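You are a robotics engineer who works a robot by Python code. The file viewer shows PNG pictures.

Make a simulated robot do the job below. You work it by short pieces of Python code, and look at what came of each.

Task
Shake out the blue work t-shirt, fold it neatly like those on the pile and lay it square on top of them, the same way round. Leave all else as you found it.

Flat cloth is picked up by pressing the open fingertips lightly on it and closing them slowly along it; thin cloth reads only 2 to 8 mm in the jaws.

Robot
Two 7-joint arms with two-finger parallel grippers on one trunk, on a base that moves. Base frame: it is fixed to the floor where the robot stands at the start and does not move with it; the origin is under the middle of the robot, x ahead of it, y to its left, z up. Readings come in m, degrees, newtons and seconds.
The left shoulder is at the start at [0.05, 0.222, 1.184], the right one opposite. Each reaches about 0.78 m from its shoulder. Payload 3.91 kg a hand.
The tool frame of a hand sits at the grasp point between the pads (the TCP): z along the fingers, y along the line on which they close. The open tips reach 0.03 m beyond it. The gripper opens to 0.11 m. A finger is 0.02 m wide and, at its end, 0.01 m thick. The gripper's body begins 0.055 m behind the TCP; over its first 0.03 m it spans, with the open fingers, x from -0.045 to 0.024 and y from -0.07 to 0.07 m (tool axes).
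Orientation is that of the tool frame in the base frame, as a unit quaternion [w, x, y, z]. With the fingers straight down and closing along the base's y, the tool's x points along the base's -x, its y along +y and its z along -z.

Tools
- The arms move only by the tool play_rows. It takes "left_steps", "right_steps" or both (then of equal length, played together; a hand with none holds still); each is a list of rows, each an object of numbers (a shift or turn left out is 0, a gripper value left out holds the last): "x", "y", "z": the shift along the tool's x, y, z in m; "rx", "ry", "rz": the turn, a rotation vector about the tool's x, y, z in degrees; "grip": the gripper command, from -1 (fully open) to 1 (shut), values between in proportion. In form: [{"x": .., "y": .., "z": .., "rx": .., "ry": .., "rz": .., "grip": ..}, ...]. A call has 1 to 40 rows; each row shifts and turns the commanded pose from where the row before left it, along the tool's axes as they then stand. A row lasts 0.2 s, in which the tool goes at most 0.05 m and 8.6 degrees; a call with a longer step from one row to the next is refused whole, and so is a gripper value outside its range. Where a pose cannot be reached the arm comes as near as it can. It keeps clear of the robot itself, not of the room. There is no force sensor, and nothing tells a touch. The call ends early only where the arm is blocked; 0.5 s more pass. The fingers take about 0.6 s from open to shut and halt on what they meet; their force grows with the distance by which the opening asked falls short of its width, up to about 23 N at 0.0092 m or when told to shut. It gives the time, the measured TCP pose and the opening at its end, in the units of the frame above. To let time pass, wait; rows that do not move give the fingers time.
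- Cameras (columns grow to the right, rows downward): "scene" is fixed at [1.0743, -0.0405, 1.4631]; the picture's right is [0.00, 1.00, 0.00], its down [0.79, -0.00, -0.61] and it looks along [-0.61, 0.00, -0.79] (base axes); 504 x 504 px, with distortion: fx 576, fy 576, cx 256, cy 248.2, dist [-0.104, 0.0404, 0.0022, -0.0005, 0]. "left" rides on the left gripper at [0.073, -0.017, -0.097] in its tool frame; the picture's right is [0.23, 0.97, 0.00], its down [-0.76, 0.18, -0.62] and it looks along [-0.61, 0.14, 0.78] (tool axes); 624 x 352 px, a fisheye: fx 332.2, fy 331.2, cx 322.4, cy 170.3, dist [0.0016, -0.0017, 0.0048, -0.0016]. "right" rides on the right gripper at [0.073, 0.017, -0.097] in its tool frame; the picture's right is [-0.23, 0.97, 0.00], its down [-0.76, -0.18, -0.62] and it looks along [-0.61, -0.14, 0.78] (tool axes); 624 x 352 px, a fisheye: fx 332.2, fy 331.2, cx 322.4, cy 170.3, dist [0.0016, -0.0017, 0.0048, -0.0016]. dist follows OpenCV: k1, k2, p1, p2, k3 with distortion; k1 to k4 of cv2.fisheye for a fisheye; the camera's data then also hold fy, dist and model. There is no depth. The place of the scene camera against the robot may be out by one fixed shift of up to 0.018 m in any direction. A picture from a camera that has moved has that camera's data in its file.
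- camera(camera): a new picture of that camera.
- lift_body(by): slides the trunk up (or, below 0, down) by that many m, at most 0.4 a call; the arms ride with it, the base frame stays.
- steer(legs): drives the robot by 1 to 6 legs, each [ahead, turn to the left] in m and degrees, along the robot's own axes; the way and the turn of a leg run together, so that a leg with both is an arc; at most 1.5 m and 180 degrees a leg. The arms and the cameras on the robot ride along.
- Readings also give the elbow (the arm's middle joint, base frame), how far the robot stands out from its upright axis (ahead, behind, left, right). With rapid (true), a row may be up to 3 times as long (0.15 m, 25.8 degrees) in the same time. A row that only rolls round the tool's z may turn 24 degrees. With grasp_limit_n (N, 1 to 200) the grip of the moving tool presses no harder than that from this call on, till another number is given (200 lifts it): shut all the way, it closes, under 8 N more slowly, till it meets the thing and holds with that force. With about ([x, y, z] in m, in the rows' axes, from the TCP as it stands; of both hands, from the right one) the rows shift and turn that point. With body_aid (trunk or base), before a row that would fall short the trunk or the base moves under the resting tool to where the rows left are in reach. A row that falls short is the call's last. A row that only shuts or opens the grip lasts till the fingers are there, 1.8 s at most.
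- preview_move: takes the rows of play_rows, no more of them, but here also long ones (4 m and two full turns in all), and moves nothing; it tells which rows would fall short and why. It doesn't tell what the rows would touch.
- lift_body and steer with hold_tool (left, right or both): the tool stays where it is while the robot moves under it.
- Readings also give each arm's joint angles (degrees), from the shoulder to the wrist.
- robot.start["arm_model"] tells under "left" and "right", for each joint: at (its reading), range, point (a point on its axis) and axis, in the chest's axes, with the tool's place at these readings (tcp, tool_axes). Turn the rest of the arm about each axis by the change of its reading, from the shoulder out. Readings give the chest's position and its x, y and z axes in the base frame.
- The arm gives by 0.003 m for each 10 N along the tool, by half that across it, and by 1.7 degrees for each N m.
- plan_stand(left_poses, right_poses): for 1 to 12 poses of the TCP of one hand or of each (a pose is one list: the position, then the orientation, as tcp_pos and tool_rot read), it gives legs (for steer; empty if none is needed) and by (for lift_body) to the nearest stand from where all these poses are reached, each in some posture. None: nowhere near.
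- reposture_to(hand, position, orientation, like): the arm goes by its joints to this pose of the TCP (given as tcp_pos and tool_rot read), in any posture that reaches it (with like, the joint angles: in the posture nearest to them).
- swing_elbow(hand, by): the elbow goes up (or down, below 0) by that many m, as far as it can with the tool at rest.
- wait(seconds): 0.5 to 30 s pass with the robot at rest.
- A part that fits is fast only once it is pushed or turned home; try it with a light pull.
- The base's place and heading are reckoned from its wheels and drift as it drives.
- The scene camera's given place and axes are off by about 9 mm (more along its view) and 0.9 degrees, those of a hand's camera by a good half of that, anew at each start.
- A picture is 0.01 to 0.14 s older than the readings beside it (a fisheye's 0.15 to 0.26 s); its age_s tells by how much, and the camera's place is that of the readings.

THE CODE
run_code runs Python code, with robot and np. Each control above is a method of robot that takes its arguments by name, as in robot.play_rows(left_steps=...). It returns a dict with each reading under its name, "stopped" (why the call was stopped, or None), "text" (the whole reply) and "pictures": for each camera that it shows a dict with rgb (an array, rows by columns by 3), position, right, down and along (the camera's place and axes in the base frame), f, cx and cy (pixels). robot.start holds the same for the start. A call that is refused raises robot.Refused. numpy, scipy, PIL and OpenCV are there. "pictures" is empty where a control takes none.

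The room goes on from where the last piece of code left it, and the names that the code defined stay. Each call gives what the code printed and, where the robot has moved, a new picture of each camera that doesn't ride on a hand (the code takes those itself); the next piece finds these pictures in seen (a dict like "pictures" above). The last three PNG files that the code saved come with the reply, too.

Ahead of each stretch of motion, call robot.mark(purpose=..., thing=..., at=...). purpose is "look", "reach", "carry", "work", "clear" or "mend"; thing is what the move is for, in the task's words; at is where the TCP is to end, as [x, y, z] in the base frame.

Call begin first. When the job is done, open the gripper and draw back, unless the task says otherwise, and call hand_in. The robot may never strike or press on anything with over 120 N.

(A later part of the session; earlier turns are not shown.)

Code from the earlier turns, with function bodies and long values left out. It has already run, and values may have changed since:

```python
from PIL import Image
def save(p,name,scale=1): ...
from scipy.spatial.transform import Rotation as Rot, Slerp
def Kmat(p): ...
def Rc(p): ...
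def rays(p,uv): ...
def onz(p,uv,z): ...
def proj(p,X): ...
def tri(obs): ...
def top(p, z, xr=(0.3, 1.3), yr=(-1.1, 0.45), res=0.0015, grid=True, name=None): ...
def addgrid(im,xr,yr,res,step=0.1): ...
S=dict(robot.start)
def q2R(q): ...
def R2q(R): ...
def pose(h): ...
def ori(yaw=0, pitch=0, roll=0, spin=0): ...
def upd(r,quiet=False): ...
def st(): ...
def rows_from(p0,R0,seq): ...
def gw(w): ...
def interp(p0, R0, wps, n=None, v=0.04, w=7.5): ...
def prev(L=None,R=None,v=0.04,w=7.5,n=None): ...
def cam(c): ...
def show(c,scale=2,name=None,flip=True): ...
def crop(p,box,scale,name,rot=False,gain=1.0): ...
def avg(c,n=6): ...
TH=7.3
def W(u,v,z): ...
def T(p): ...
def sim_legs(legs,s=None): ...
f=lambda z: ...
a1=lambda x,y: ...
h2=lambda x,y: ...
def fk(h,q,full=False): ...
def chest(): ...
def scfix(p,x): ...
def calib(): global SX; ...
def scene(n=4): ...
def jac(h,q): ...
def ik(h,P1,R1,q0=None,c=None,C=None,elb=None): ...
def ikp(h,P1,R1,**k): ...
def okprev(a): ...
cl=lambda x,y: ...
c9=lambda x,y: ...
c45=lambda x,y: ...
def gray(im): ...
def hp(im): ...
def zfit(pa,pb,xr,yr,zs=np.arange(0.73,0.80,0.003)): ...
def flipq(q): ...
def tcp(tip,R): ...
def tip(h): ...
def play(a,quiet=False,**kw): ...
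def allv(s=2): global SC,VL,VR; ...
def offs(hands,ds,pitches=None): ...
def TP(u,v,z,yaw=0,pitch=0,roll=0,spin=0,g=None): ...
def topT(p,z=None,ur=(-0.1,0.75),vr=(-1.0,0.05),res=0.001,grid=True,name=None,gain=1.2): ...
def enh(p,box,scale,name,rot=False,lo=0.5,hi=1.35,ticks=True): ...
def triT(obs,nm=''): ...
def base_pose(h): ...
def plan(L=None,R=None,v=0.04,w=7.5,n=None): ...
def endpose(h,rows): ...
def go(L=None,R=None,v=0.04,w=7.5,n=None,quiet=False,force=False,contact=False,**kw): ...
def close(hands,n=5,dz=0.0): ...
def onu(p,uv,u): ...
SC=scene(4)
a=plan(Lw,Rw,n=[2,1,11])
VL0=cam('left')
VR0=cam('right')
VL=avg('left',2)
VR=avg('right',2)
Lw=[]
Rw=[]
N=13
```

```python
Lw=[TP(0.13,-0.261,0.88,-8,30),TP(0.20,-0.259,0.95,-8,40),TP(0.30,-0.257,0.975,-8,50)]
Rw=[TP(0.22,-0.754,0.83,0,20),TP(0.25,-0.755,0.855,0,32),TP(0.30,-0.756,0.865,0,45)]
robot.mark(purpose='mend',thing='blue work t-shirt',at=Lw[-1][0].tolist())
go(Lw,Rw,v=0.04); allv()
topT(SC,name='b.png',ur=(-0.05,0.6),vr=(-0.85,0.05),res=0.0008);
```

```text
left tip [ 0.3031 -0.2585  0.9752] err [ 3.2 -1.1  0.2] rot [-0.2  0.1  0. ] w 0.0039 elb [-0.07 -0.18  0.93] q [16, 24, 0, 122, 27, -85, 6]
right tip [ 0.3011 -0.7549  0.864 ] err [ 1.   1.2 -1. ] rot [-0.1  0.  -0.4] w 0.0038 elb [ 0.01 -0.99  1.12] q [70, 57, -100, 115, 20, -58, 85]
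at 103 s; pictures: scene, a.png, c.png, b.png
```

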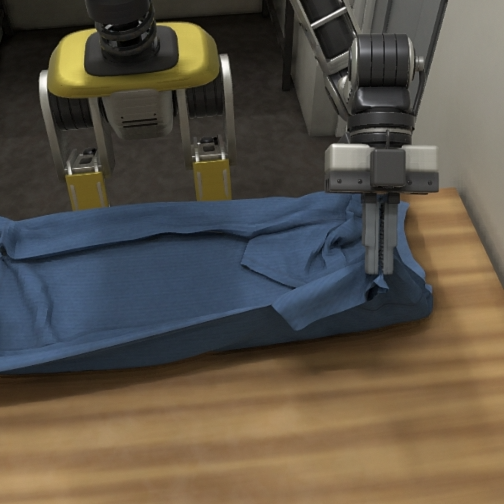

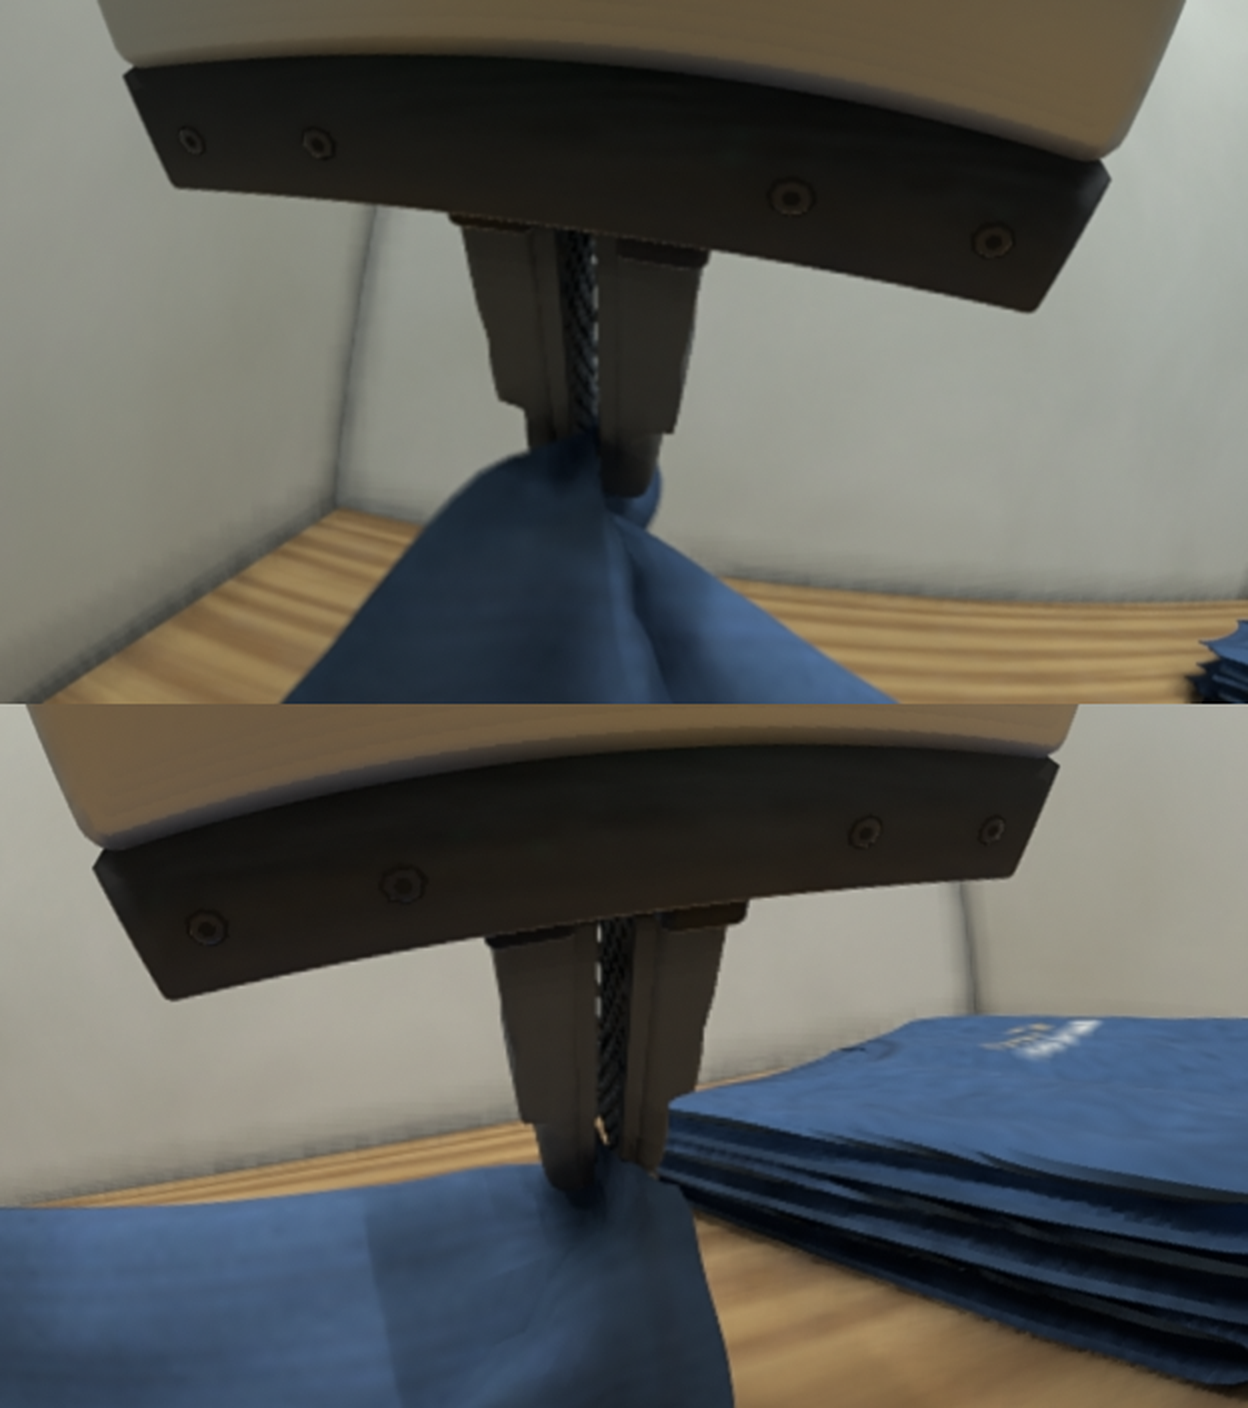

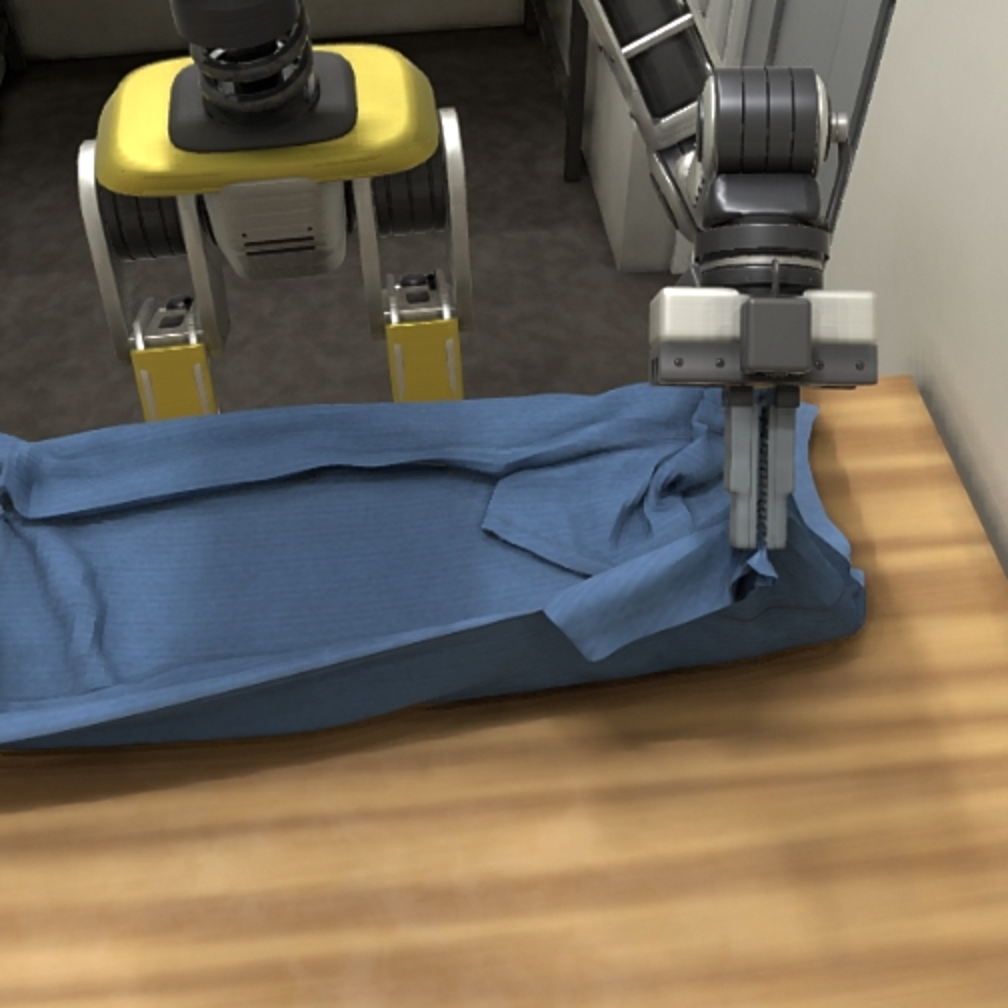

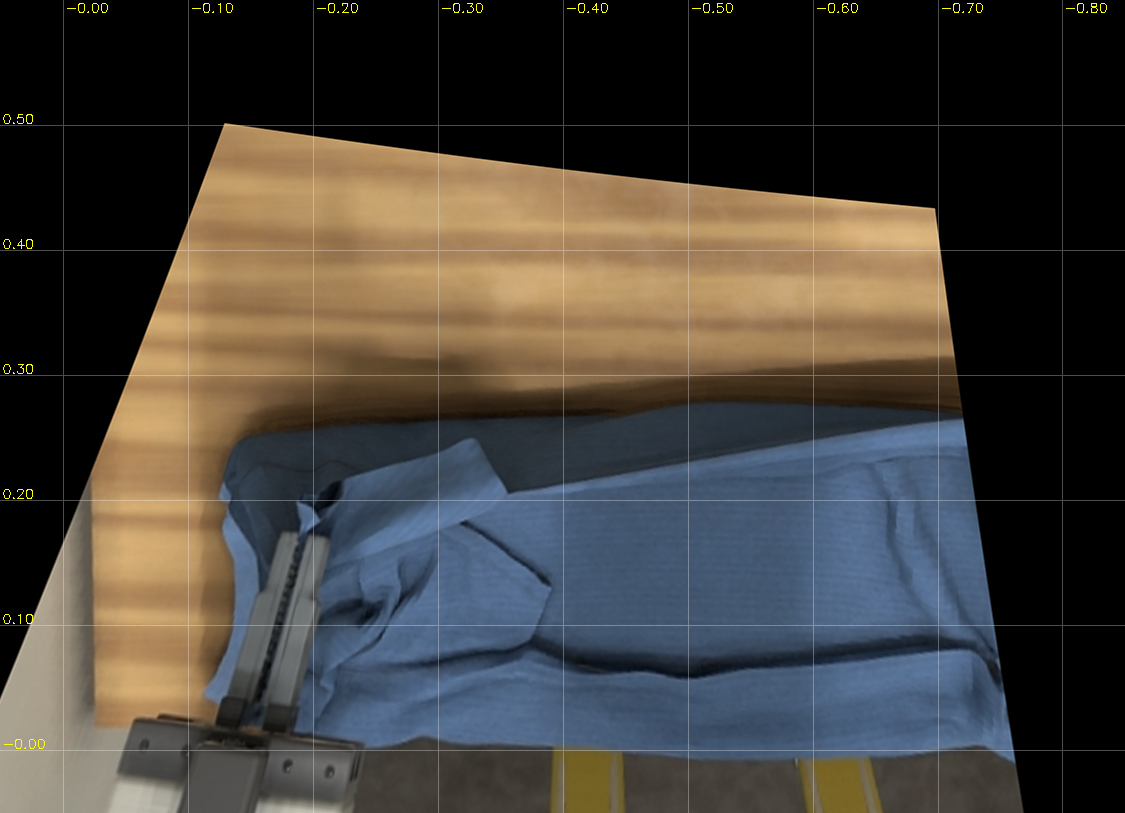

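```python
Lw=[];Rw=[]; N=9
for i in range(1,N+1):
    s=i/N
    al=np.radians(87+(172-87)*s); ar=np.radians(82+(165-82)*s)
    Lw.append(TP(0.291+0.19*np.cos(al),-0.258,0.785+0.19*np.sin(al),-8,50-10*s-8*np.sin(np.pi*s)))
    Rw.append(TP(0.289+0.08*np.cos(ar),-0.756,0.785+0.08*np.sin(ar),0,45-5*s))
robot.mark(purpose='work',thing='blue work t-shirt',at=Lw[-1][0].tolist())
go(Lw,Rw,n=[1]*N); allv()
topT(SC,name='b.png',ur=(-0.05,0.6),vr=(-0.85,0.05),res=0.0008);
```

```text
PREVIEW 9 left hand would fall short: row 6 (row 6: joint 4 at its end (1 is at the shoulder); short by 0.011 m and 0.0 degrees; another posture of the arm reaches the last pose; with body_aid the robot looks for a place from which the rows are in reach)
Traceback (most recent call last):
  File "code43", line 9, in <module>
    go(Lw,Rw,n=[1]*N); allv()
    ~~^^^^^^^^^^^^^^^
  File "code25", line 17, in go
    if not force and not okprev(a): raise RuntimeError('not in reach')
                                    ^^^^^^^^^^^^^^^^^^^^^^^^^^^^^^^^^^
RuntimeError: not in reach
at 103 s; pictures: scene
```

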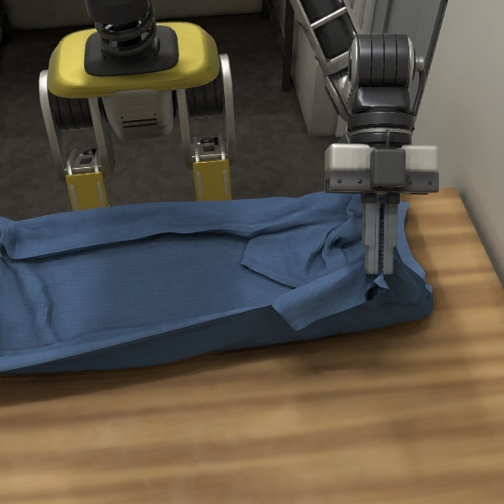

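```python
Lw=[];Rw=[]; N=9
pit=[46,40,34,29,26,25,27,31,36]
for i in range(1,N+1):
    s=i/N
    al=np.radians(87+(172-87)*s); ar=np.radians(82+(165-82)*s)
    Lw.append(TP(0.291+0.19*np.cos(al),-0.258,0.785+0.19*np.sin(al),-8-14*min(1,s*1.7),pit[i-1]))
    Rw.append(TP(0.289+0.08*np.cos(ar),-0.756,0.785+0.08*np.sin(ar),0,45-5*s))
robot.mark(purpose='work',thing='blue work t-shirt',at=Lw[-1][0].tolist())
go(Lw,Rw,n=[1]*N); allv()
topT(SC,name='b.png',ur=(-0.05,0.6),vr=(-0.85,0.05),res=0.0008);
```

```text
left tip [ 0.1025 -0.2576  0.8108] err [-0.4  0.3 -0.7] rot [-0.1  0.2  0.2] w 0.0039 elb [-0.3  -0.14  0.97] q [-36, 33, 10, 134, 37, -61, -8]
right tip [ 0.211  -0.756   0.8048] err [-0.7 -0.1 -0.9] rot [-0.2  0.1 -0.1] w 0.0038 elb [-0.02 -1.    1.1 ] q [59, 61, -103, 124, 9, -62, 93]
at 105 s; pictures: scene, a.png, c.png, b.png
```

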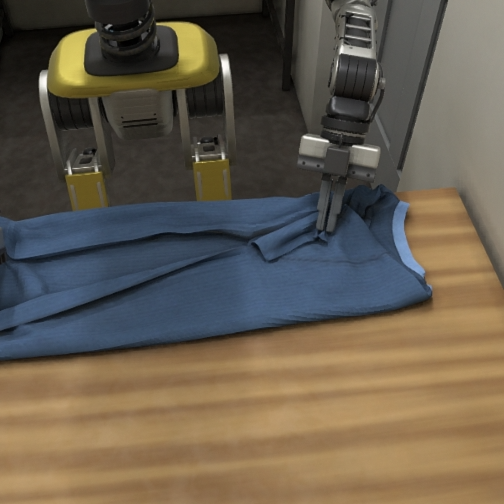

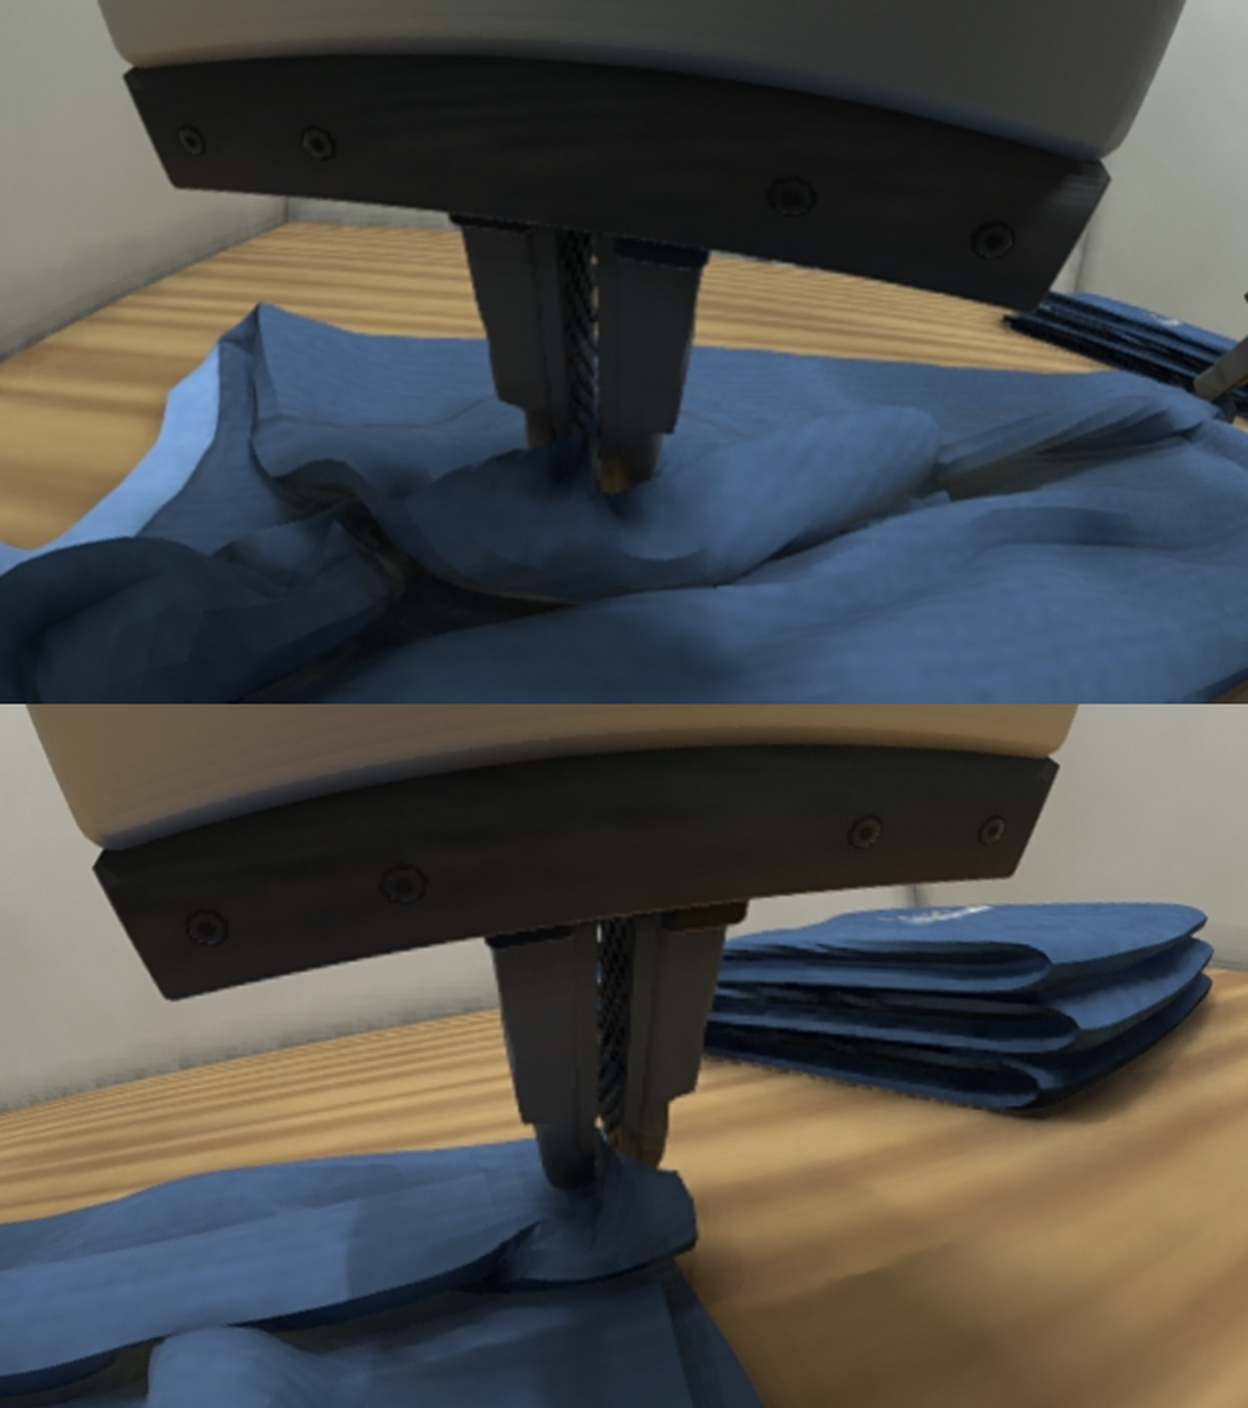

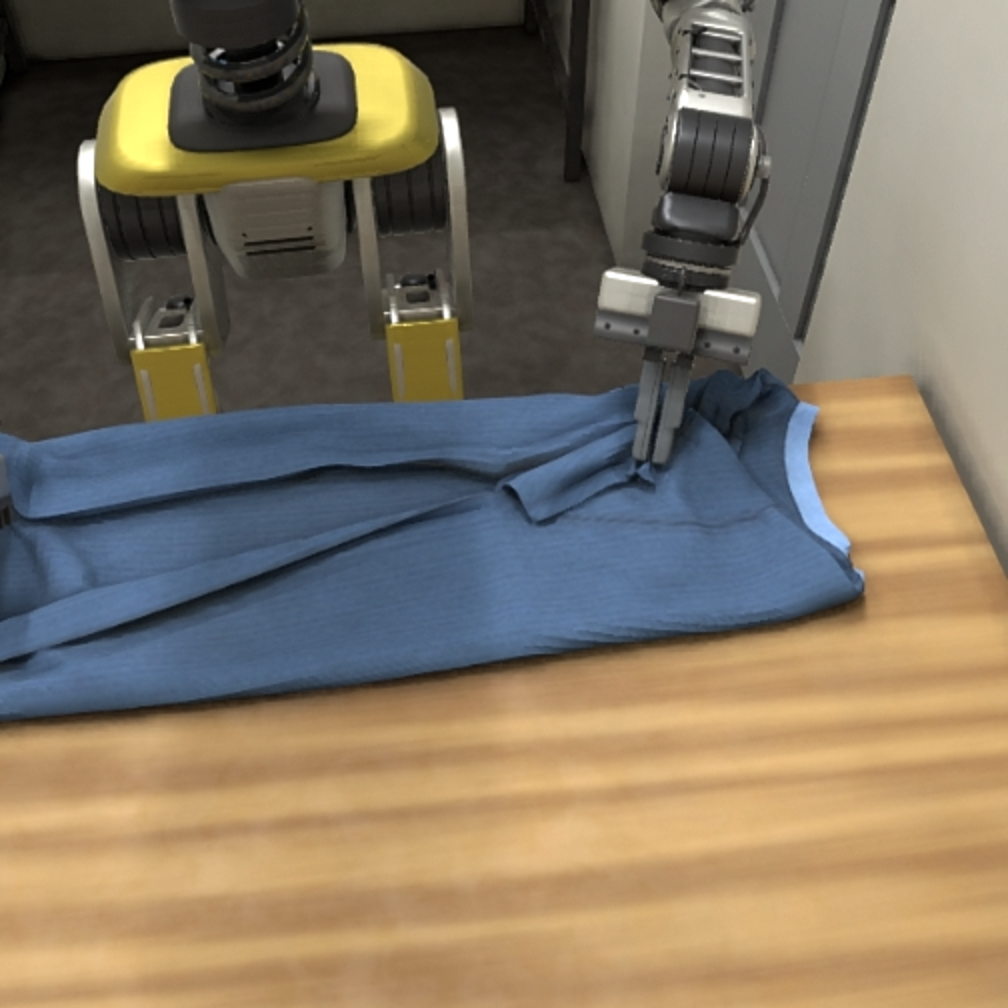

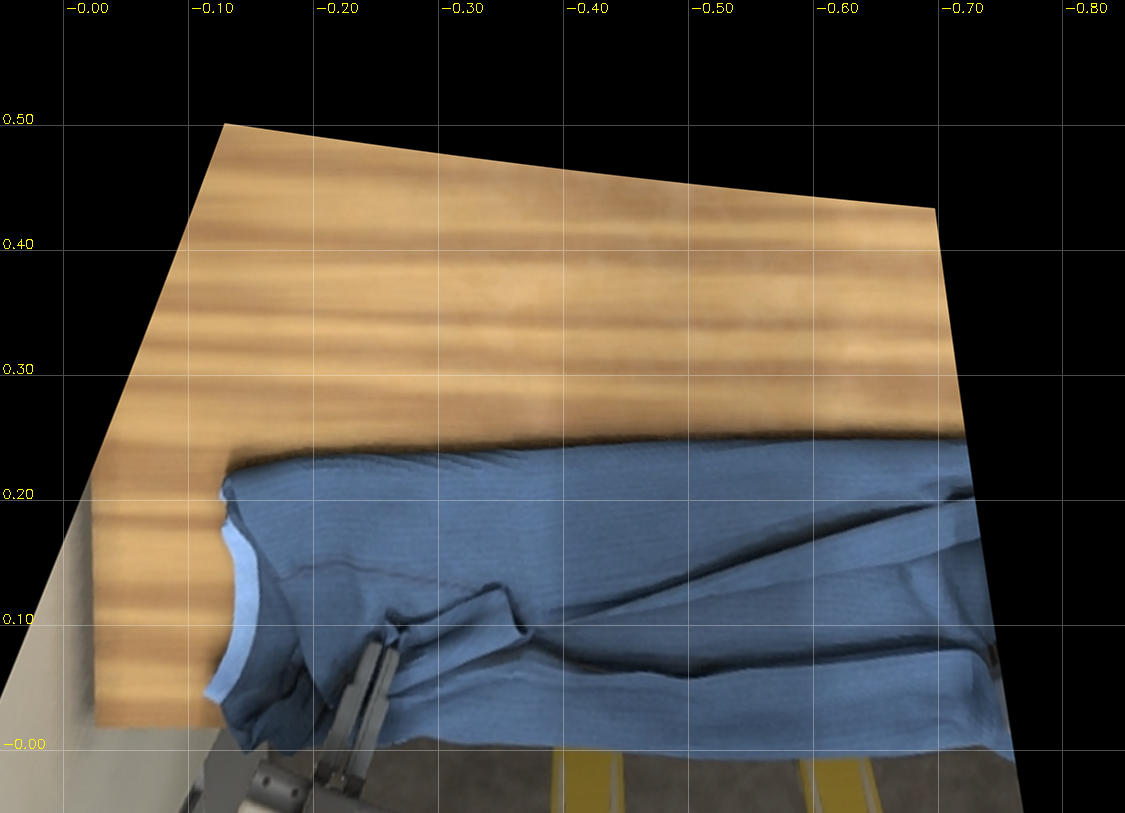

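```python
Lw=[TP(0.31,-0.257,0.972,-10,45),TP(0.176,-0.258,0.846,-15,38)]
Rw=[TP(0.302,-0.756,0.862,0,44),TP(0.25,-0.756,0.818,0,43)]
robot.mark(purpose='mend',thing='blue work t-shirt',at=Lw[-1][0].tolist())
go(Lw,Rw,v=0.035); allv()
topT(SC,name='b.png',ur=(-0.05,0.6),vr=(-0.85,0.05),res=0.0008);
```

```text
left tip [ 0.1751 -0.2586  0.847 ] err [-0.8 -0.7  1. ] rot [ 0.4 -0.2 -0.1] w 0.0039 elb [-0.22 -0.14  0.94] q [-17, 34, 4, 131, 33, -71, 4]
right tip [ 0.2487 -0.7566  0.82  ] err [-1.2 -0.8  2. ] rot [0.2 0.1 0.3] w 0.0038 elb [-0.01 -1.    1.1 ] q [63, 59, -103, 119, 11, -60, 92]
at 109 s; pictures: scene, a.png, c.png, b.png
```

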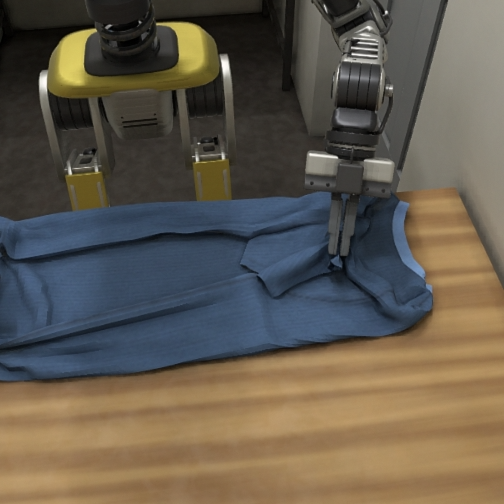

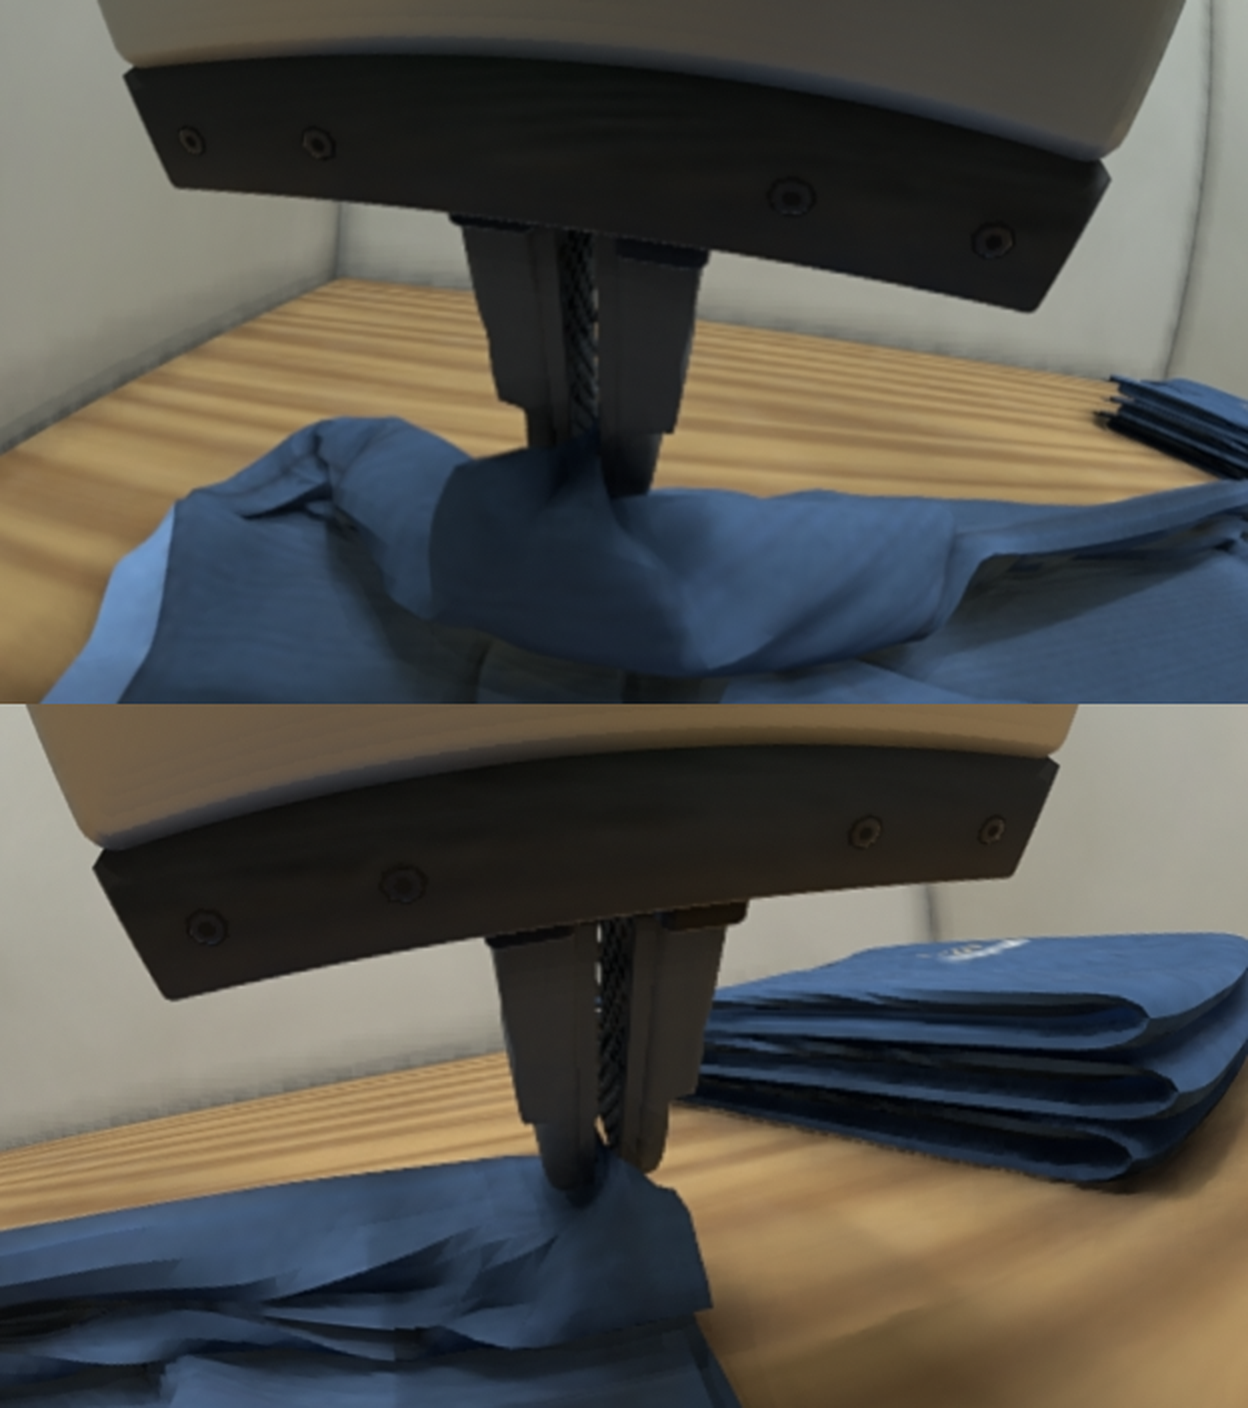

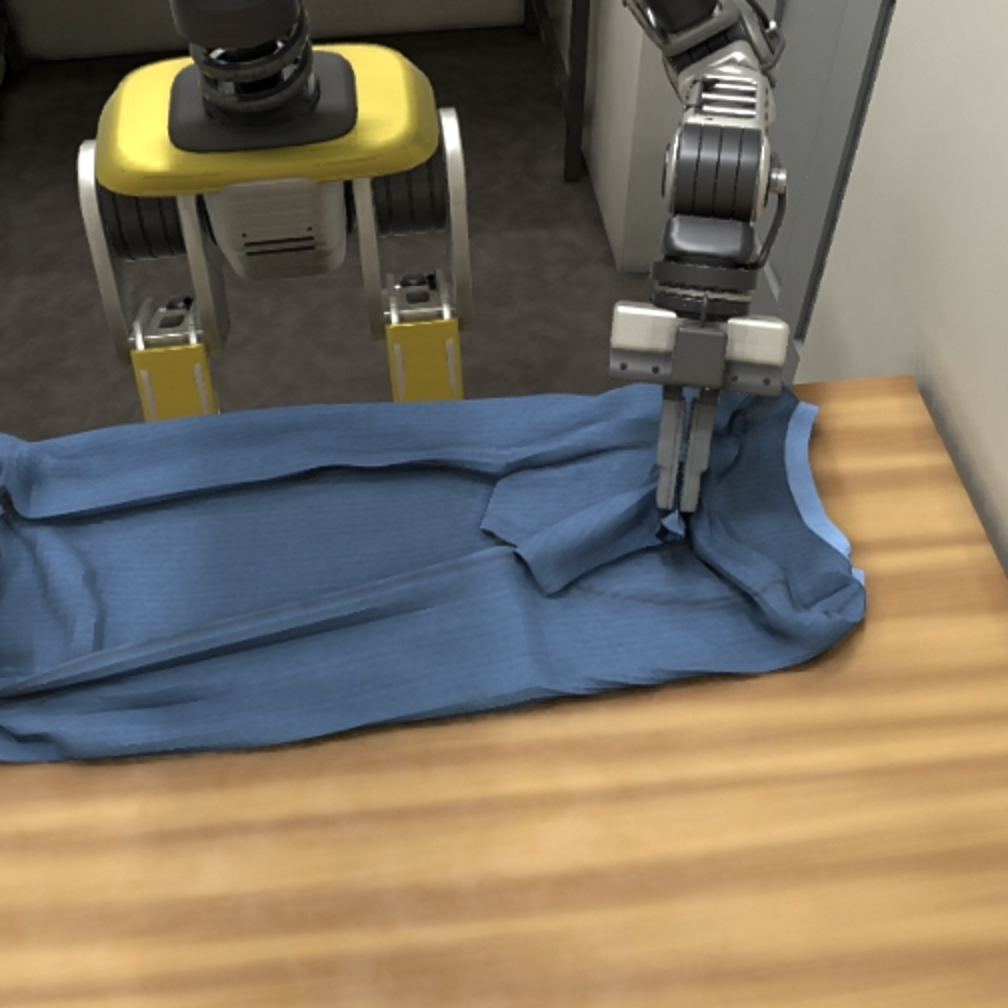

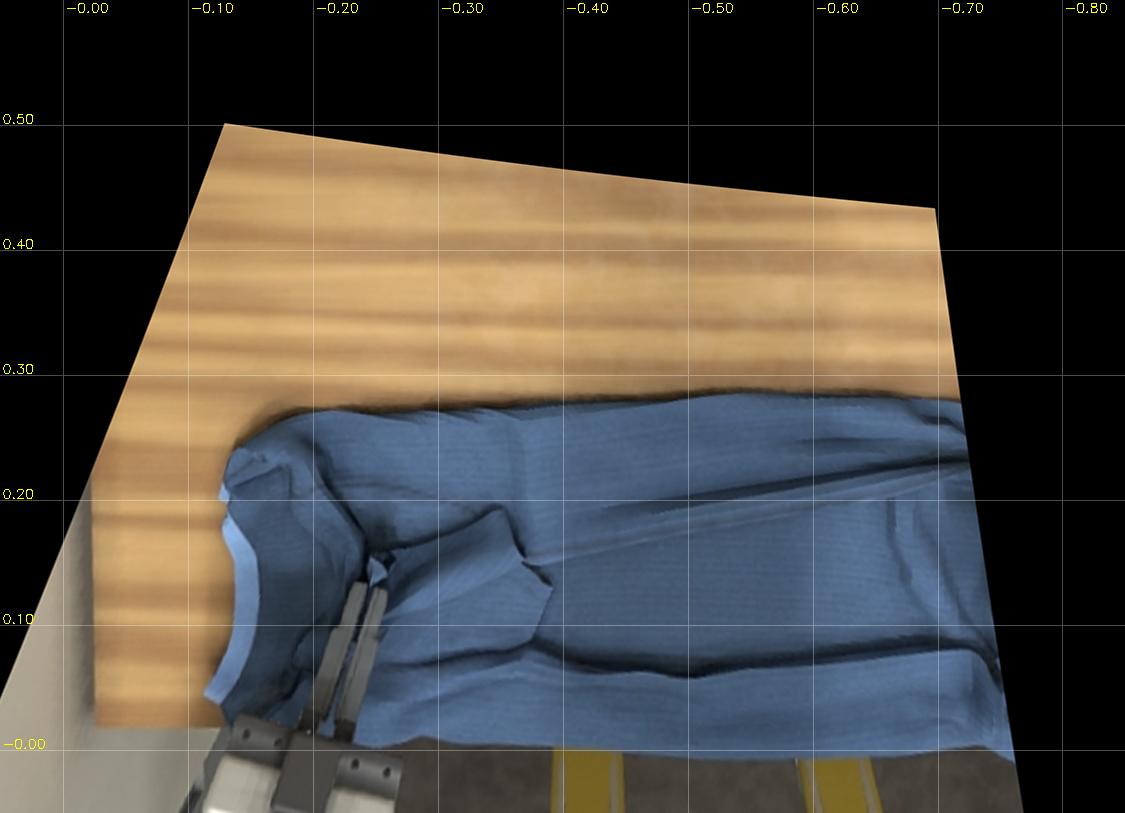

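```python
Lw=[TP(0.156,-0.252,0.848,-15,38),TP(0.152,-0.252,0.848,-15,38,g=gw(0.035)),TP(0.12,-0.25,0.865,-15,30,g=gw(0.045)),TP(0.14,-0.22,0.92,-18,24)]
Rw=[TP(0.226,-0.756,0.822,0,43),TP(0.222,-0.756,0.822,0,43,g=gw(0.035)),TP(0.19,-0.758,0.84,0,35,g=gw(0.045)),TP(0.17,-0.74,0.90,0,18)]
robot.mark(purpose='clear',thing='blue work t-shirt',at=Lw[-1][0].tolist())
go(Lw,Rw,n=[2,3,2,3]); allv()
topT(SC,name='b.png',ur=(-0.05,0.6),vr=(-0.85,0.05),res=0.0008);
```

```text
left tip [ 0.1392 -0.2185  0.9214] err [-1.   1.4  1.4] rot [-0.1  0.2  0. ] w 0.0451 elb [-0.17 -0.09  0.98] q [-7, 47, 13, 136, 55, -97, 9]
right tip [ 0.1709 -0.7385  0.9006] err [0.7 1.6 0.6] rot [ 0.2 -0.1 -0. ] w 0.0446 elb [-0.   -1.    1.15] q [80, 62, -96, 132, 59, -77, 75]
at 111 s; pictures: scene, a.png, c.png, b.png
```

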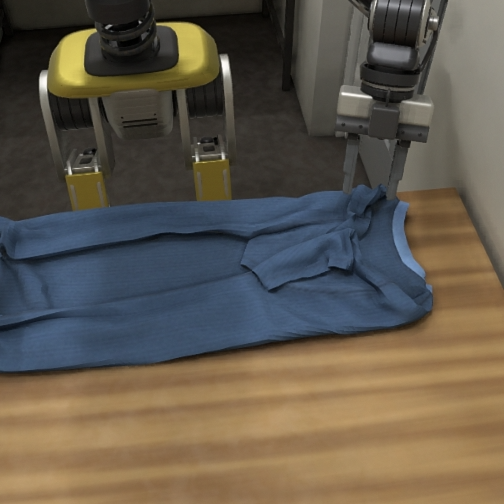

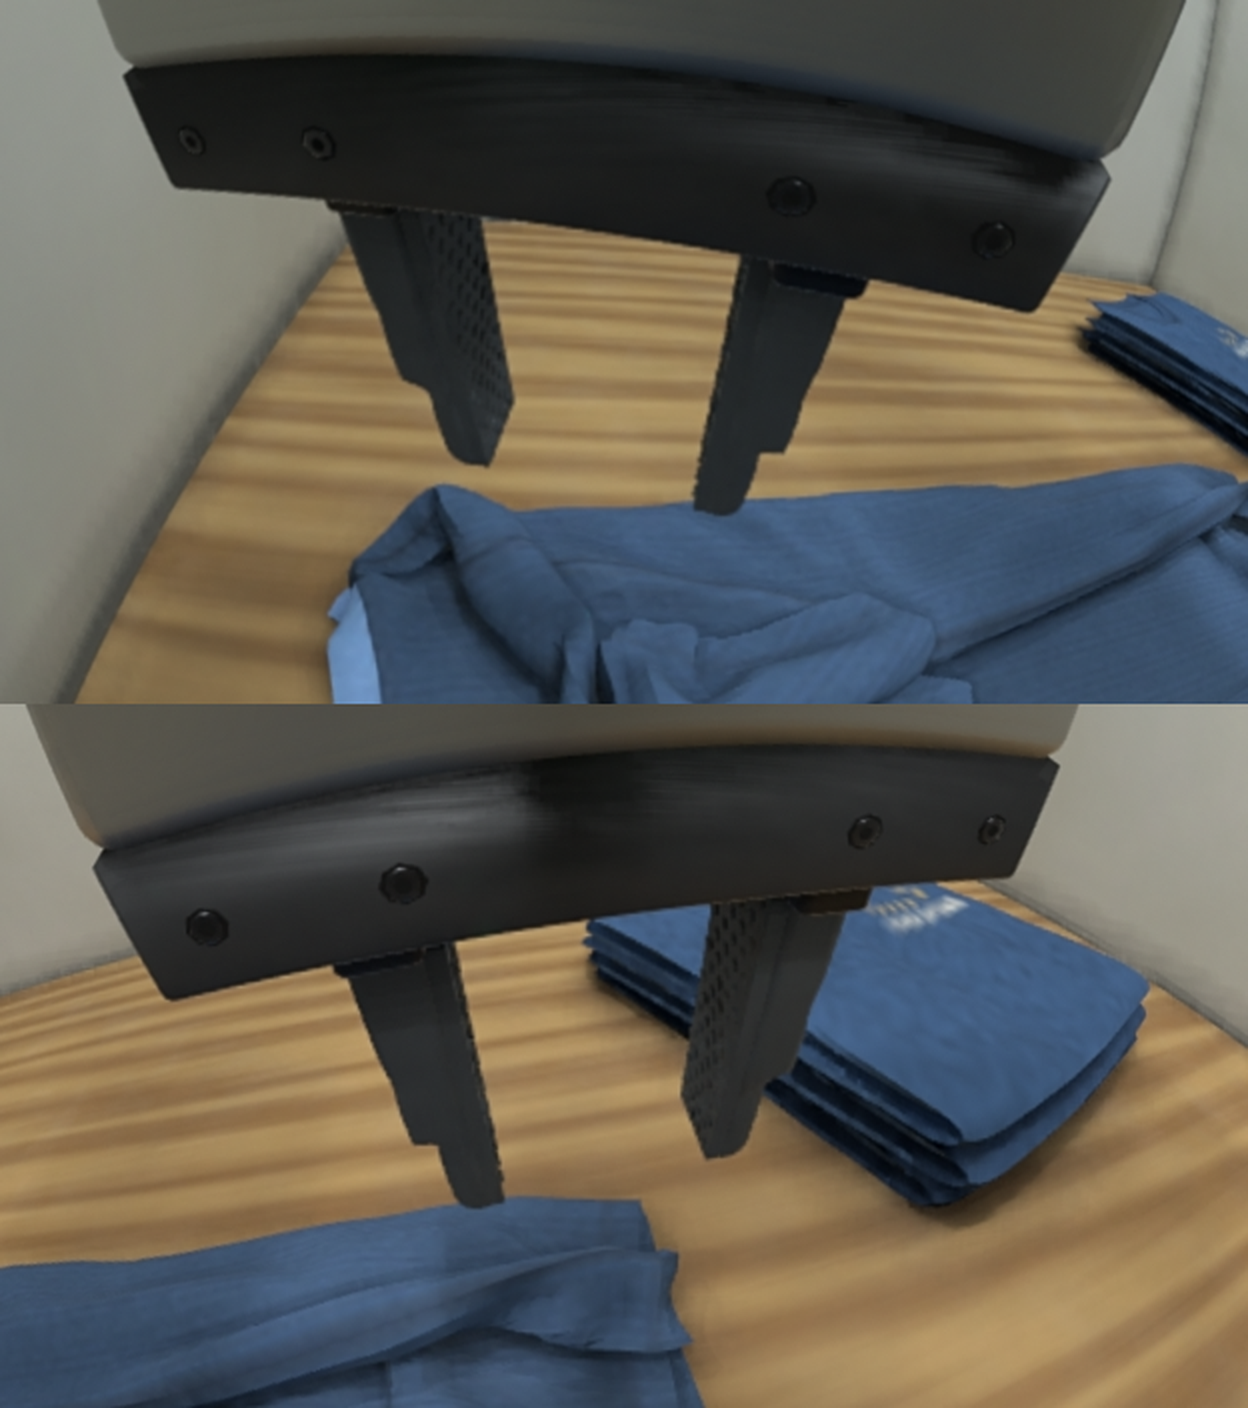

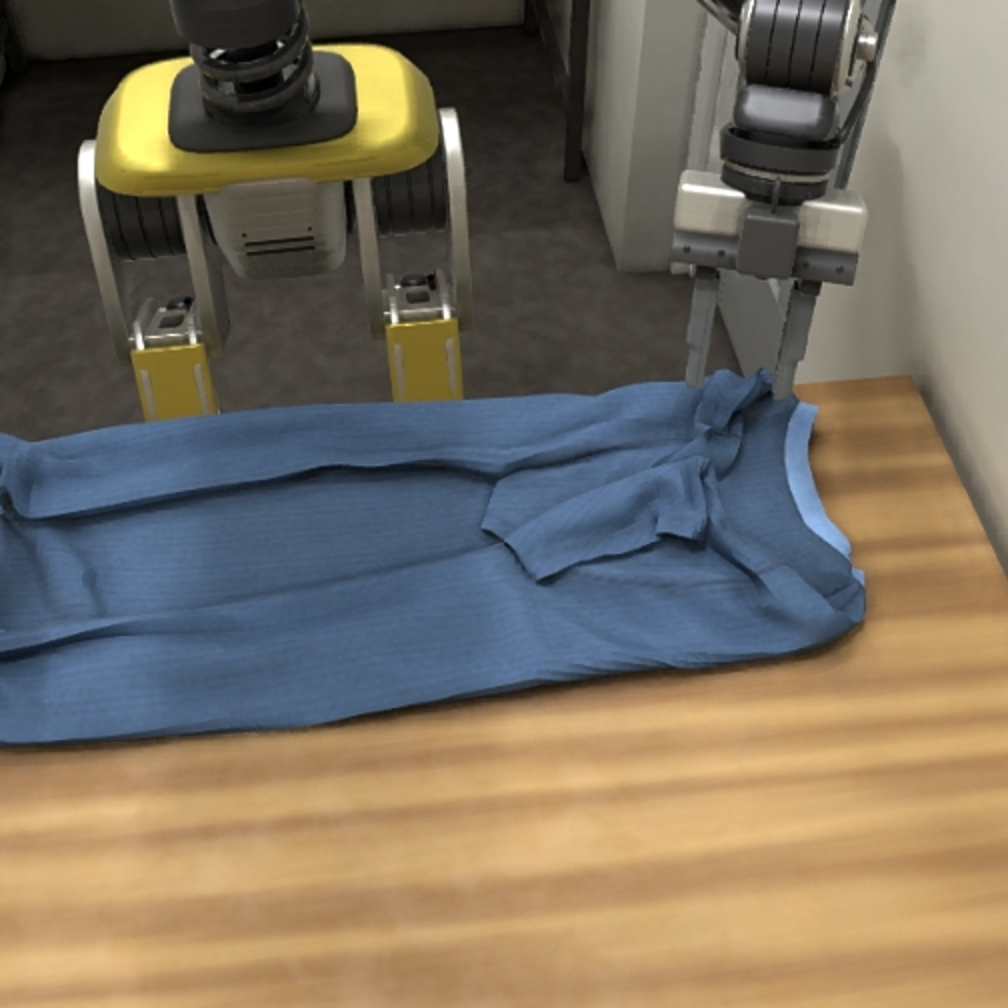

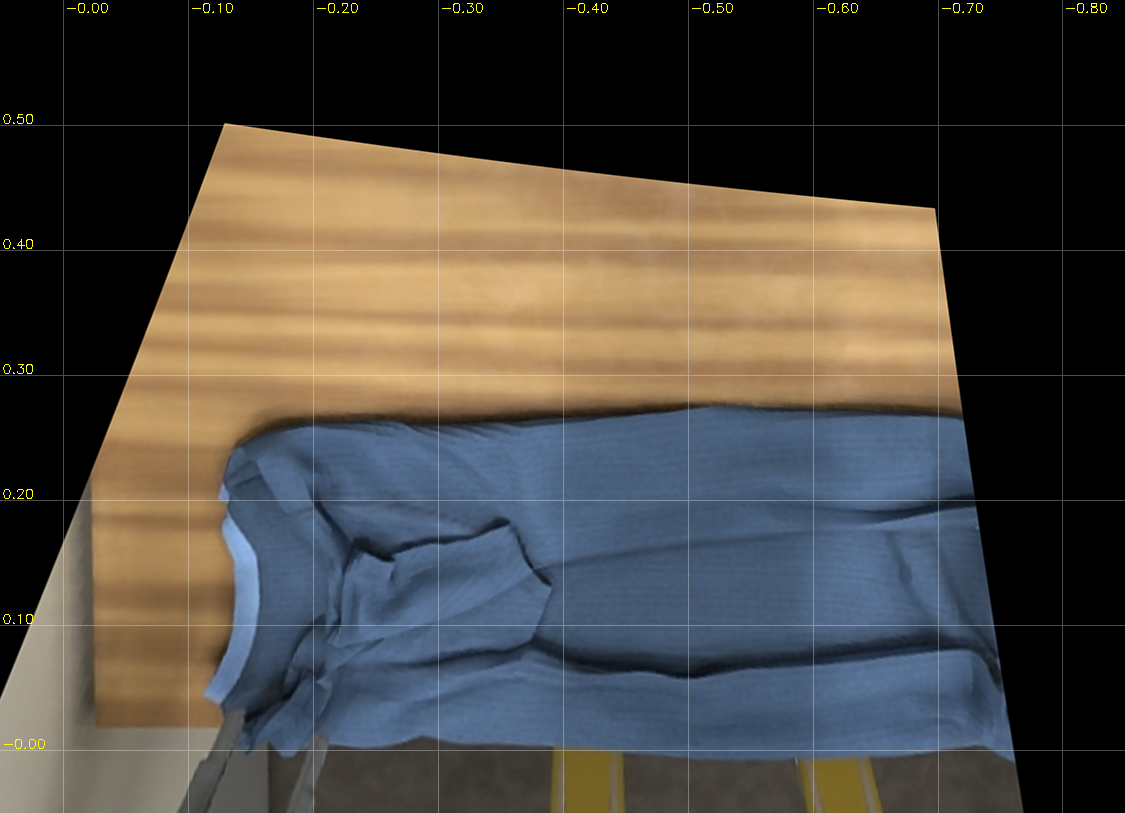

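```python
def chest_at(u,v,th,z=1.184):
    c=W(u,v,z); return c,Rot.from_euler('z',TH+th,degrees=True).as_matrix()
print(T(np.array(S['chest position'])), np.degrees(np.arctan2(S['chest axes'][0][1],S['chest axes'][0][0]))-TH)
def swivels(h,wp,c,C):
    # analytic sweep of the elbow round the shoulder-wrist line -> feasible postures
    out=[]; P1,R1=wp[0],wp[1]
    q=None
    for seed in ([40,10,0,90,10,-80,0],[60,40,50,90,-40,-70,-40],[80,50,95,100,-60,-65,-60]):
        s=np.array(seed,float)
        if h=='right': s=s*np.array([1,1,-1,1,-1,1,-1])
        q,e,er,el=ik(h,P1,R1,q0=s,c=c,C=C)
        out.append((round(e,1),q.round().astype(int).tolist(),T(el).round(2).tolist()))
    return out
for th in(-15,-22):
    c,C=chest_at(-0.215,-0.53,th); print('th',th)
    for nm,l,r in[('start',TP(0.24,-0.76,0.785,0,15),TP(0.04,-0.755,0.785,0,3)),('apex',TP(0.26,-0.73,1.09,0,20),TP(0.06,-0.725,1.09,0,10)),('end',TP(0.26,-0.42,0.81,0,10),TP(0.06,-0.42,0.81,0,0))]:
        print(nm,'L',swivels('left',l,c,C)[1:]); print('    R',swivels('right',r,c,C)[2])
topT(VR,ur=(0.1,0.5),vr=(-1.25,-0.6),res=0.0007,name='a.png');
```

```text
[-0.21433285 -0.53197786  1.1844    ] 0.7539327538081322
th -15
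start L [(np.float64(0.0), [56, -16, -73, 47, 34, -82, 76], [0.09, -0.49, 1.03]), (np.float64(72.9), [68, -23, 147, 2, -138, -66, 30], [0.11, -0.5, 1.07])]
    R (np.float64(0.0), [58, 48, -95, 124, 53, -78, 66], [-0.1, -1.0, 1.07])
apex L [(np.float64(0.0), [96, -6, -75, 67, 69, -104, 83], [0.16, -0.45, 1.22]), (np.float64(76.8), [106, -23, 147, 2, -131, -102, 38], [0.13, -0.5, 1.24])]
    R (np.float64(0.0), [119, 44, -91, 132, 109, -87, 73], [-0.08, -0.99, 1.29])
end L [(np.float64(0.0), [15, 18, -15, 108, 17, -108, 34], [0.0, -0.27, 0.91]), (np.float64(26.6), [106, -23, 147, 102, -87, -43, -62], [0.13, -0.5, 1.25])]
    R (np.float64(0.0), [61, -19, -98, 82, 62, -88, 89], [0.04, -0.71, 1.05])
th -22
start L [(np.float64(0.0), [43, -12, -49, 59, 11, -91, 69], [0.08, -0.49, 0.98]), (np.float64(55.0), [69, -23, 147, 2, -149, -70, 43], [0.11, -0.54, 1.07])]
    R (np.float64(0.0), [62, 39, -97, 119, 56, -78, 62], [-0.12, -1.0, 1.07])
apex L [(np.float64(38.8), [57, -23, -23, 82, -12, -115, 46], [0.09, -0.55, 1.05]), (np.float64(62.5), [106, -23, 147, 2, -142, -106, 45], [0.13, -0.54, 1.24])]
    R (np.float64(0.0), [118, 36, -91, 126, 108, -86, 68], [-0.1, -0.99, 1.3])
end L [(np.float64(0.0), [7, 8, 3, 114, 5, -112, 21], [-0.02, -0.32, 0.89]), (np.float64(10.5), [108, -23, 147, 112, -75, -38, -70], [0.13, -0.54, 1.25])]
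    R (np.float64(3.0), [47, -23, -90, 79, 47, -97, 77], [-0.02, -0.7, 1.0])
at 111 s; pictures: a.png
```

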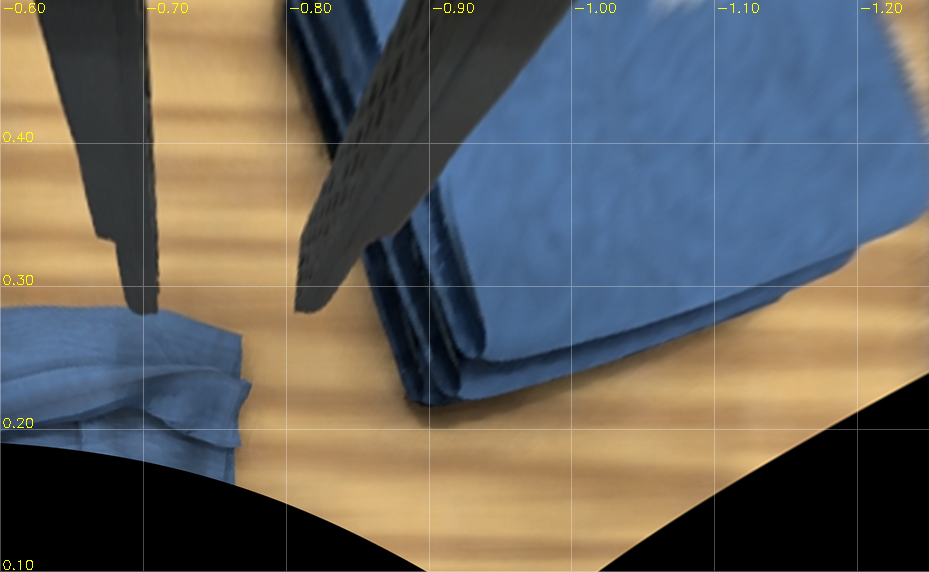

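```python
robot.mark(purpose='reach',thing='blue work t-shirt',at=TP(0.225,-0.755,0.86,0,15)[0].tolist())
upd(robot.steer(legs=[[0,-16.7]]))
print(T(tip('left')),T(tip('right')),T(np.array(S['chest position'])))
Lw=[TP(0.225,-0.755,0.86,0,15,g=gw(0.06))]; Rw=[TP(0.025,-0.755,0.86,0,3,g=gw(0.06))]
prev(Lw,Rw)
```

```text
t 112.7 stopped None
  left [ 0.6535 -0.0011  0.9474] z [ 0.36 -0.18 -0.91] y [0.45 0.89 0.  ] w 0.0451 elb [0.38 0.17 0.98] q [-7, 47, 13, 136, 54, -97, 9]
  right [ 0.6039 -0.5243  0.9273] z [ 0.31 -0.05 -0.95] y [ 0.16  0.99 -0.  ] w 0.0446 elb [ 0.4  -0.76  1.15] q [79, 62, -96, 132, 58, -77, 75]
  base [0.2654, -0.2572, -8.2] chest [0.2651, -0.2578, 1.1845] out [0.398, 0.293, 0.516, 0.535]
[ 0.21369771 -0.33340237  0.919958  ] [ 0.09691385 -0.8419608   0.89878986] [-0.21422095 -0.53189137  1.1845    ]
11 rows: every row is in reach
at 113 s; pictures: scene
```

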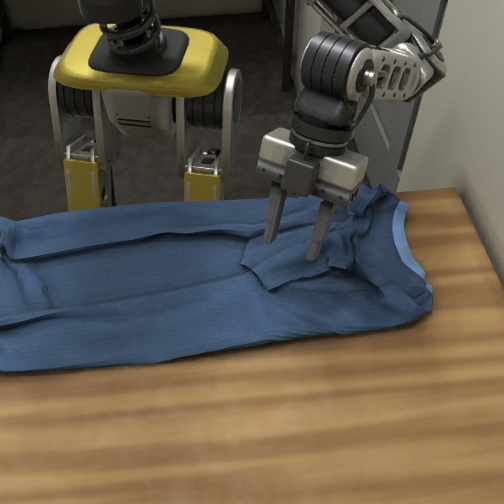

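```python
go(Lw,Rw); allv()
i1=topT(VR,z=0.792,ur=(-0.04,0.32),vr=(-0.88,-0.6),res=0.0005); i2=topT(VL,z=0.792,ur=(-0.04,0.32),vr=(-0.88,-0.6),res=0.0005)
Image.fromarray(np.hstack([i2,i1])).save('b.png')
```

```text
left tip [ 0.2235 -0.7527  0.8612] err [-1.8  2.1  1.2] rot [-0.4 -0.1  0.2] w 0.06 elb [ 0.08 -0.48  1.01] q [50, -16, -55, 64, 18, -101, 71]
right tip [ 0.0228 -0.7537  0.8599] err [-2.4  1.  -0.1] rot [0.4 0.  0.1] w 0.0595 elb [-0.09 -1.02  1.13] q [75, 49, -99, 135, 65, -82, 73]
at 115 s; pictures: scene, a.png, c.png, b.png
```

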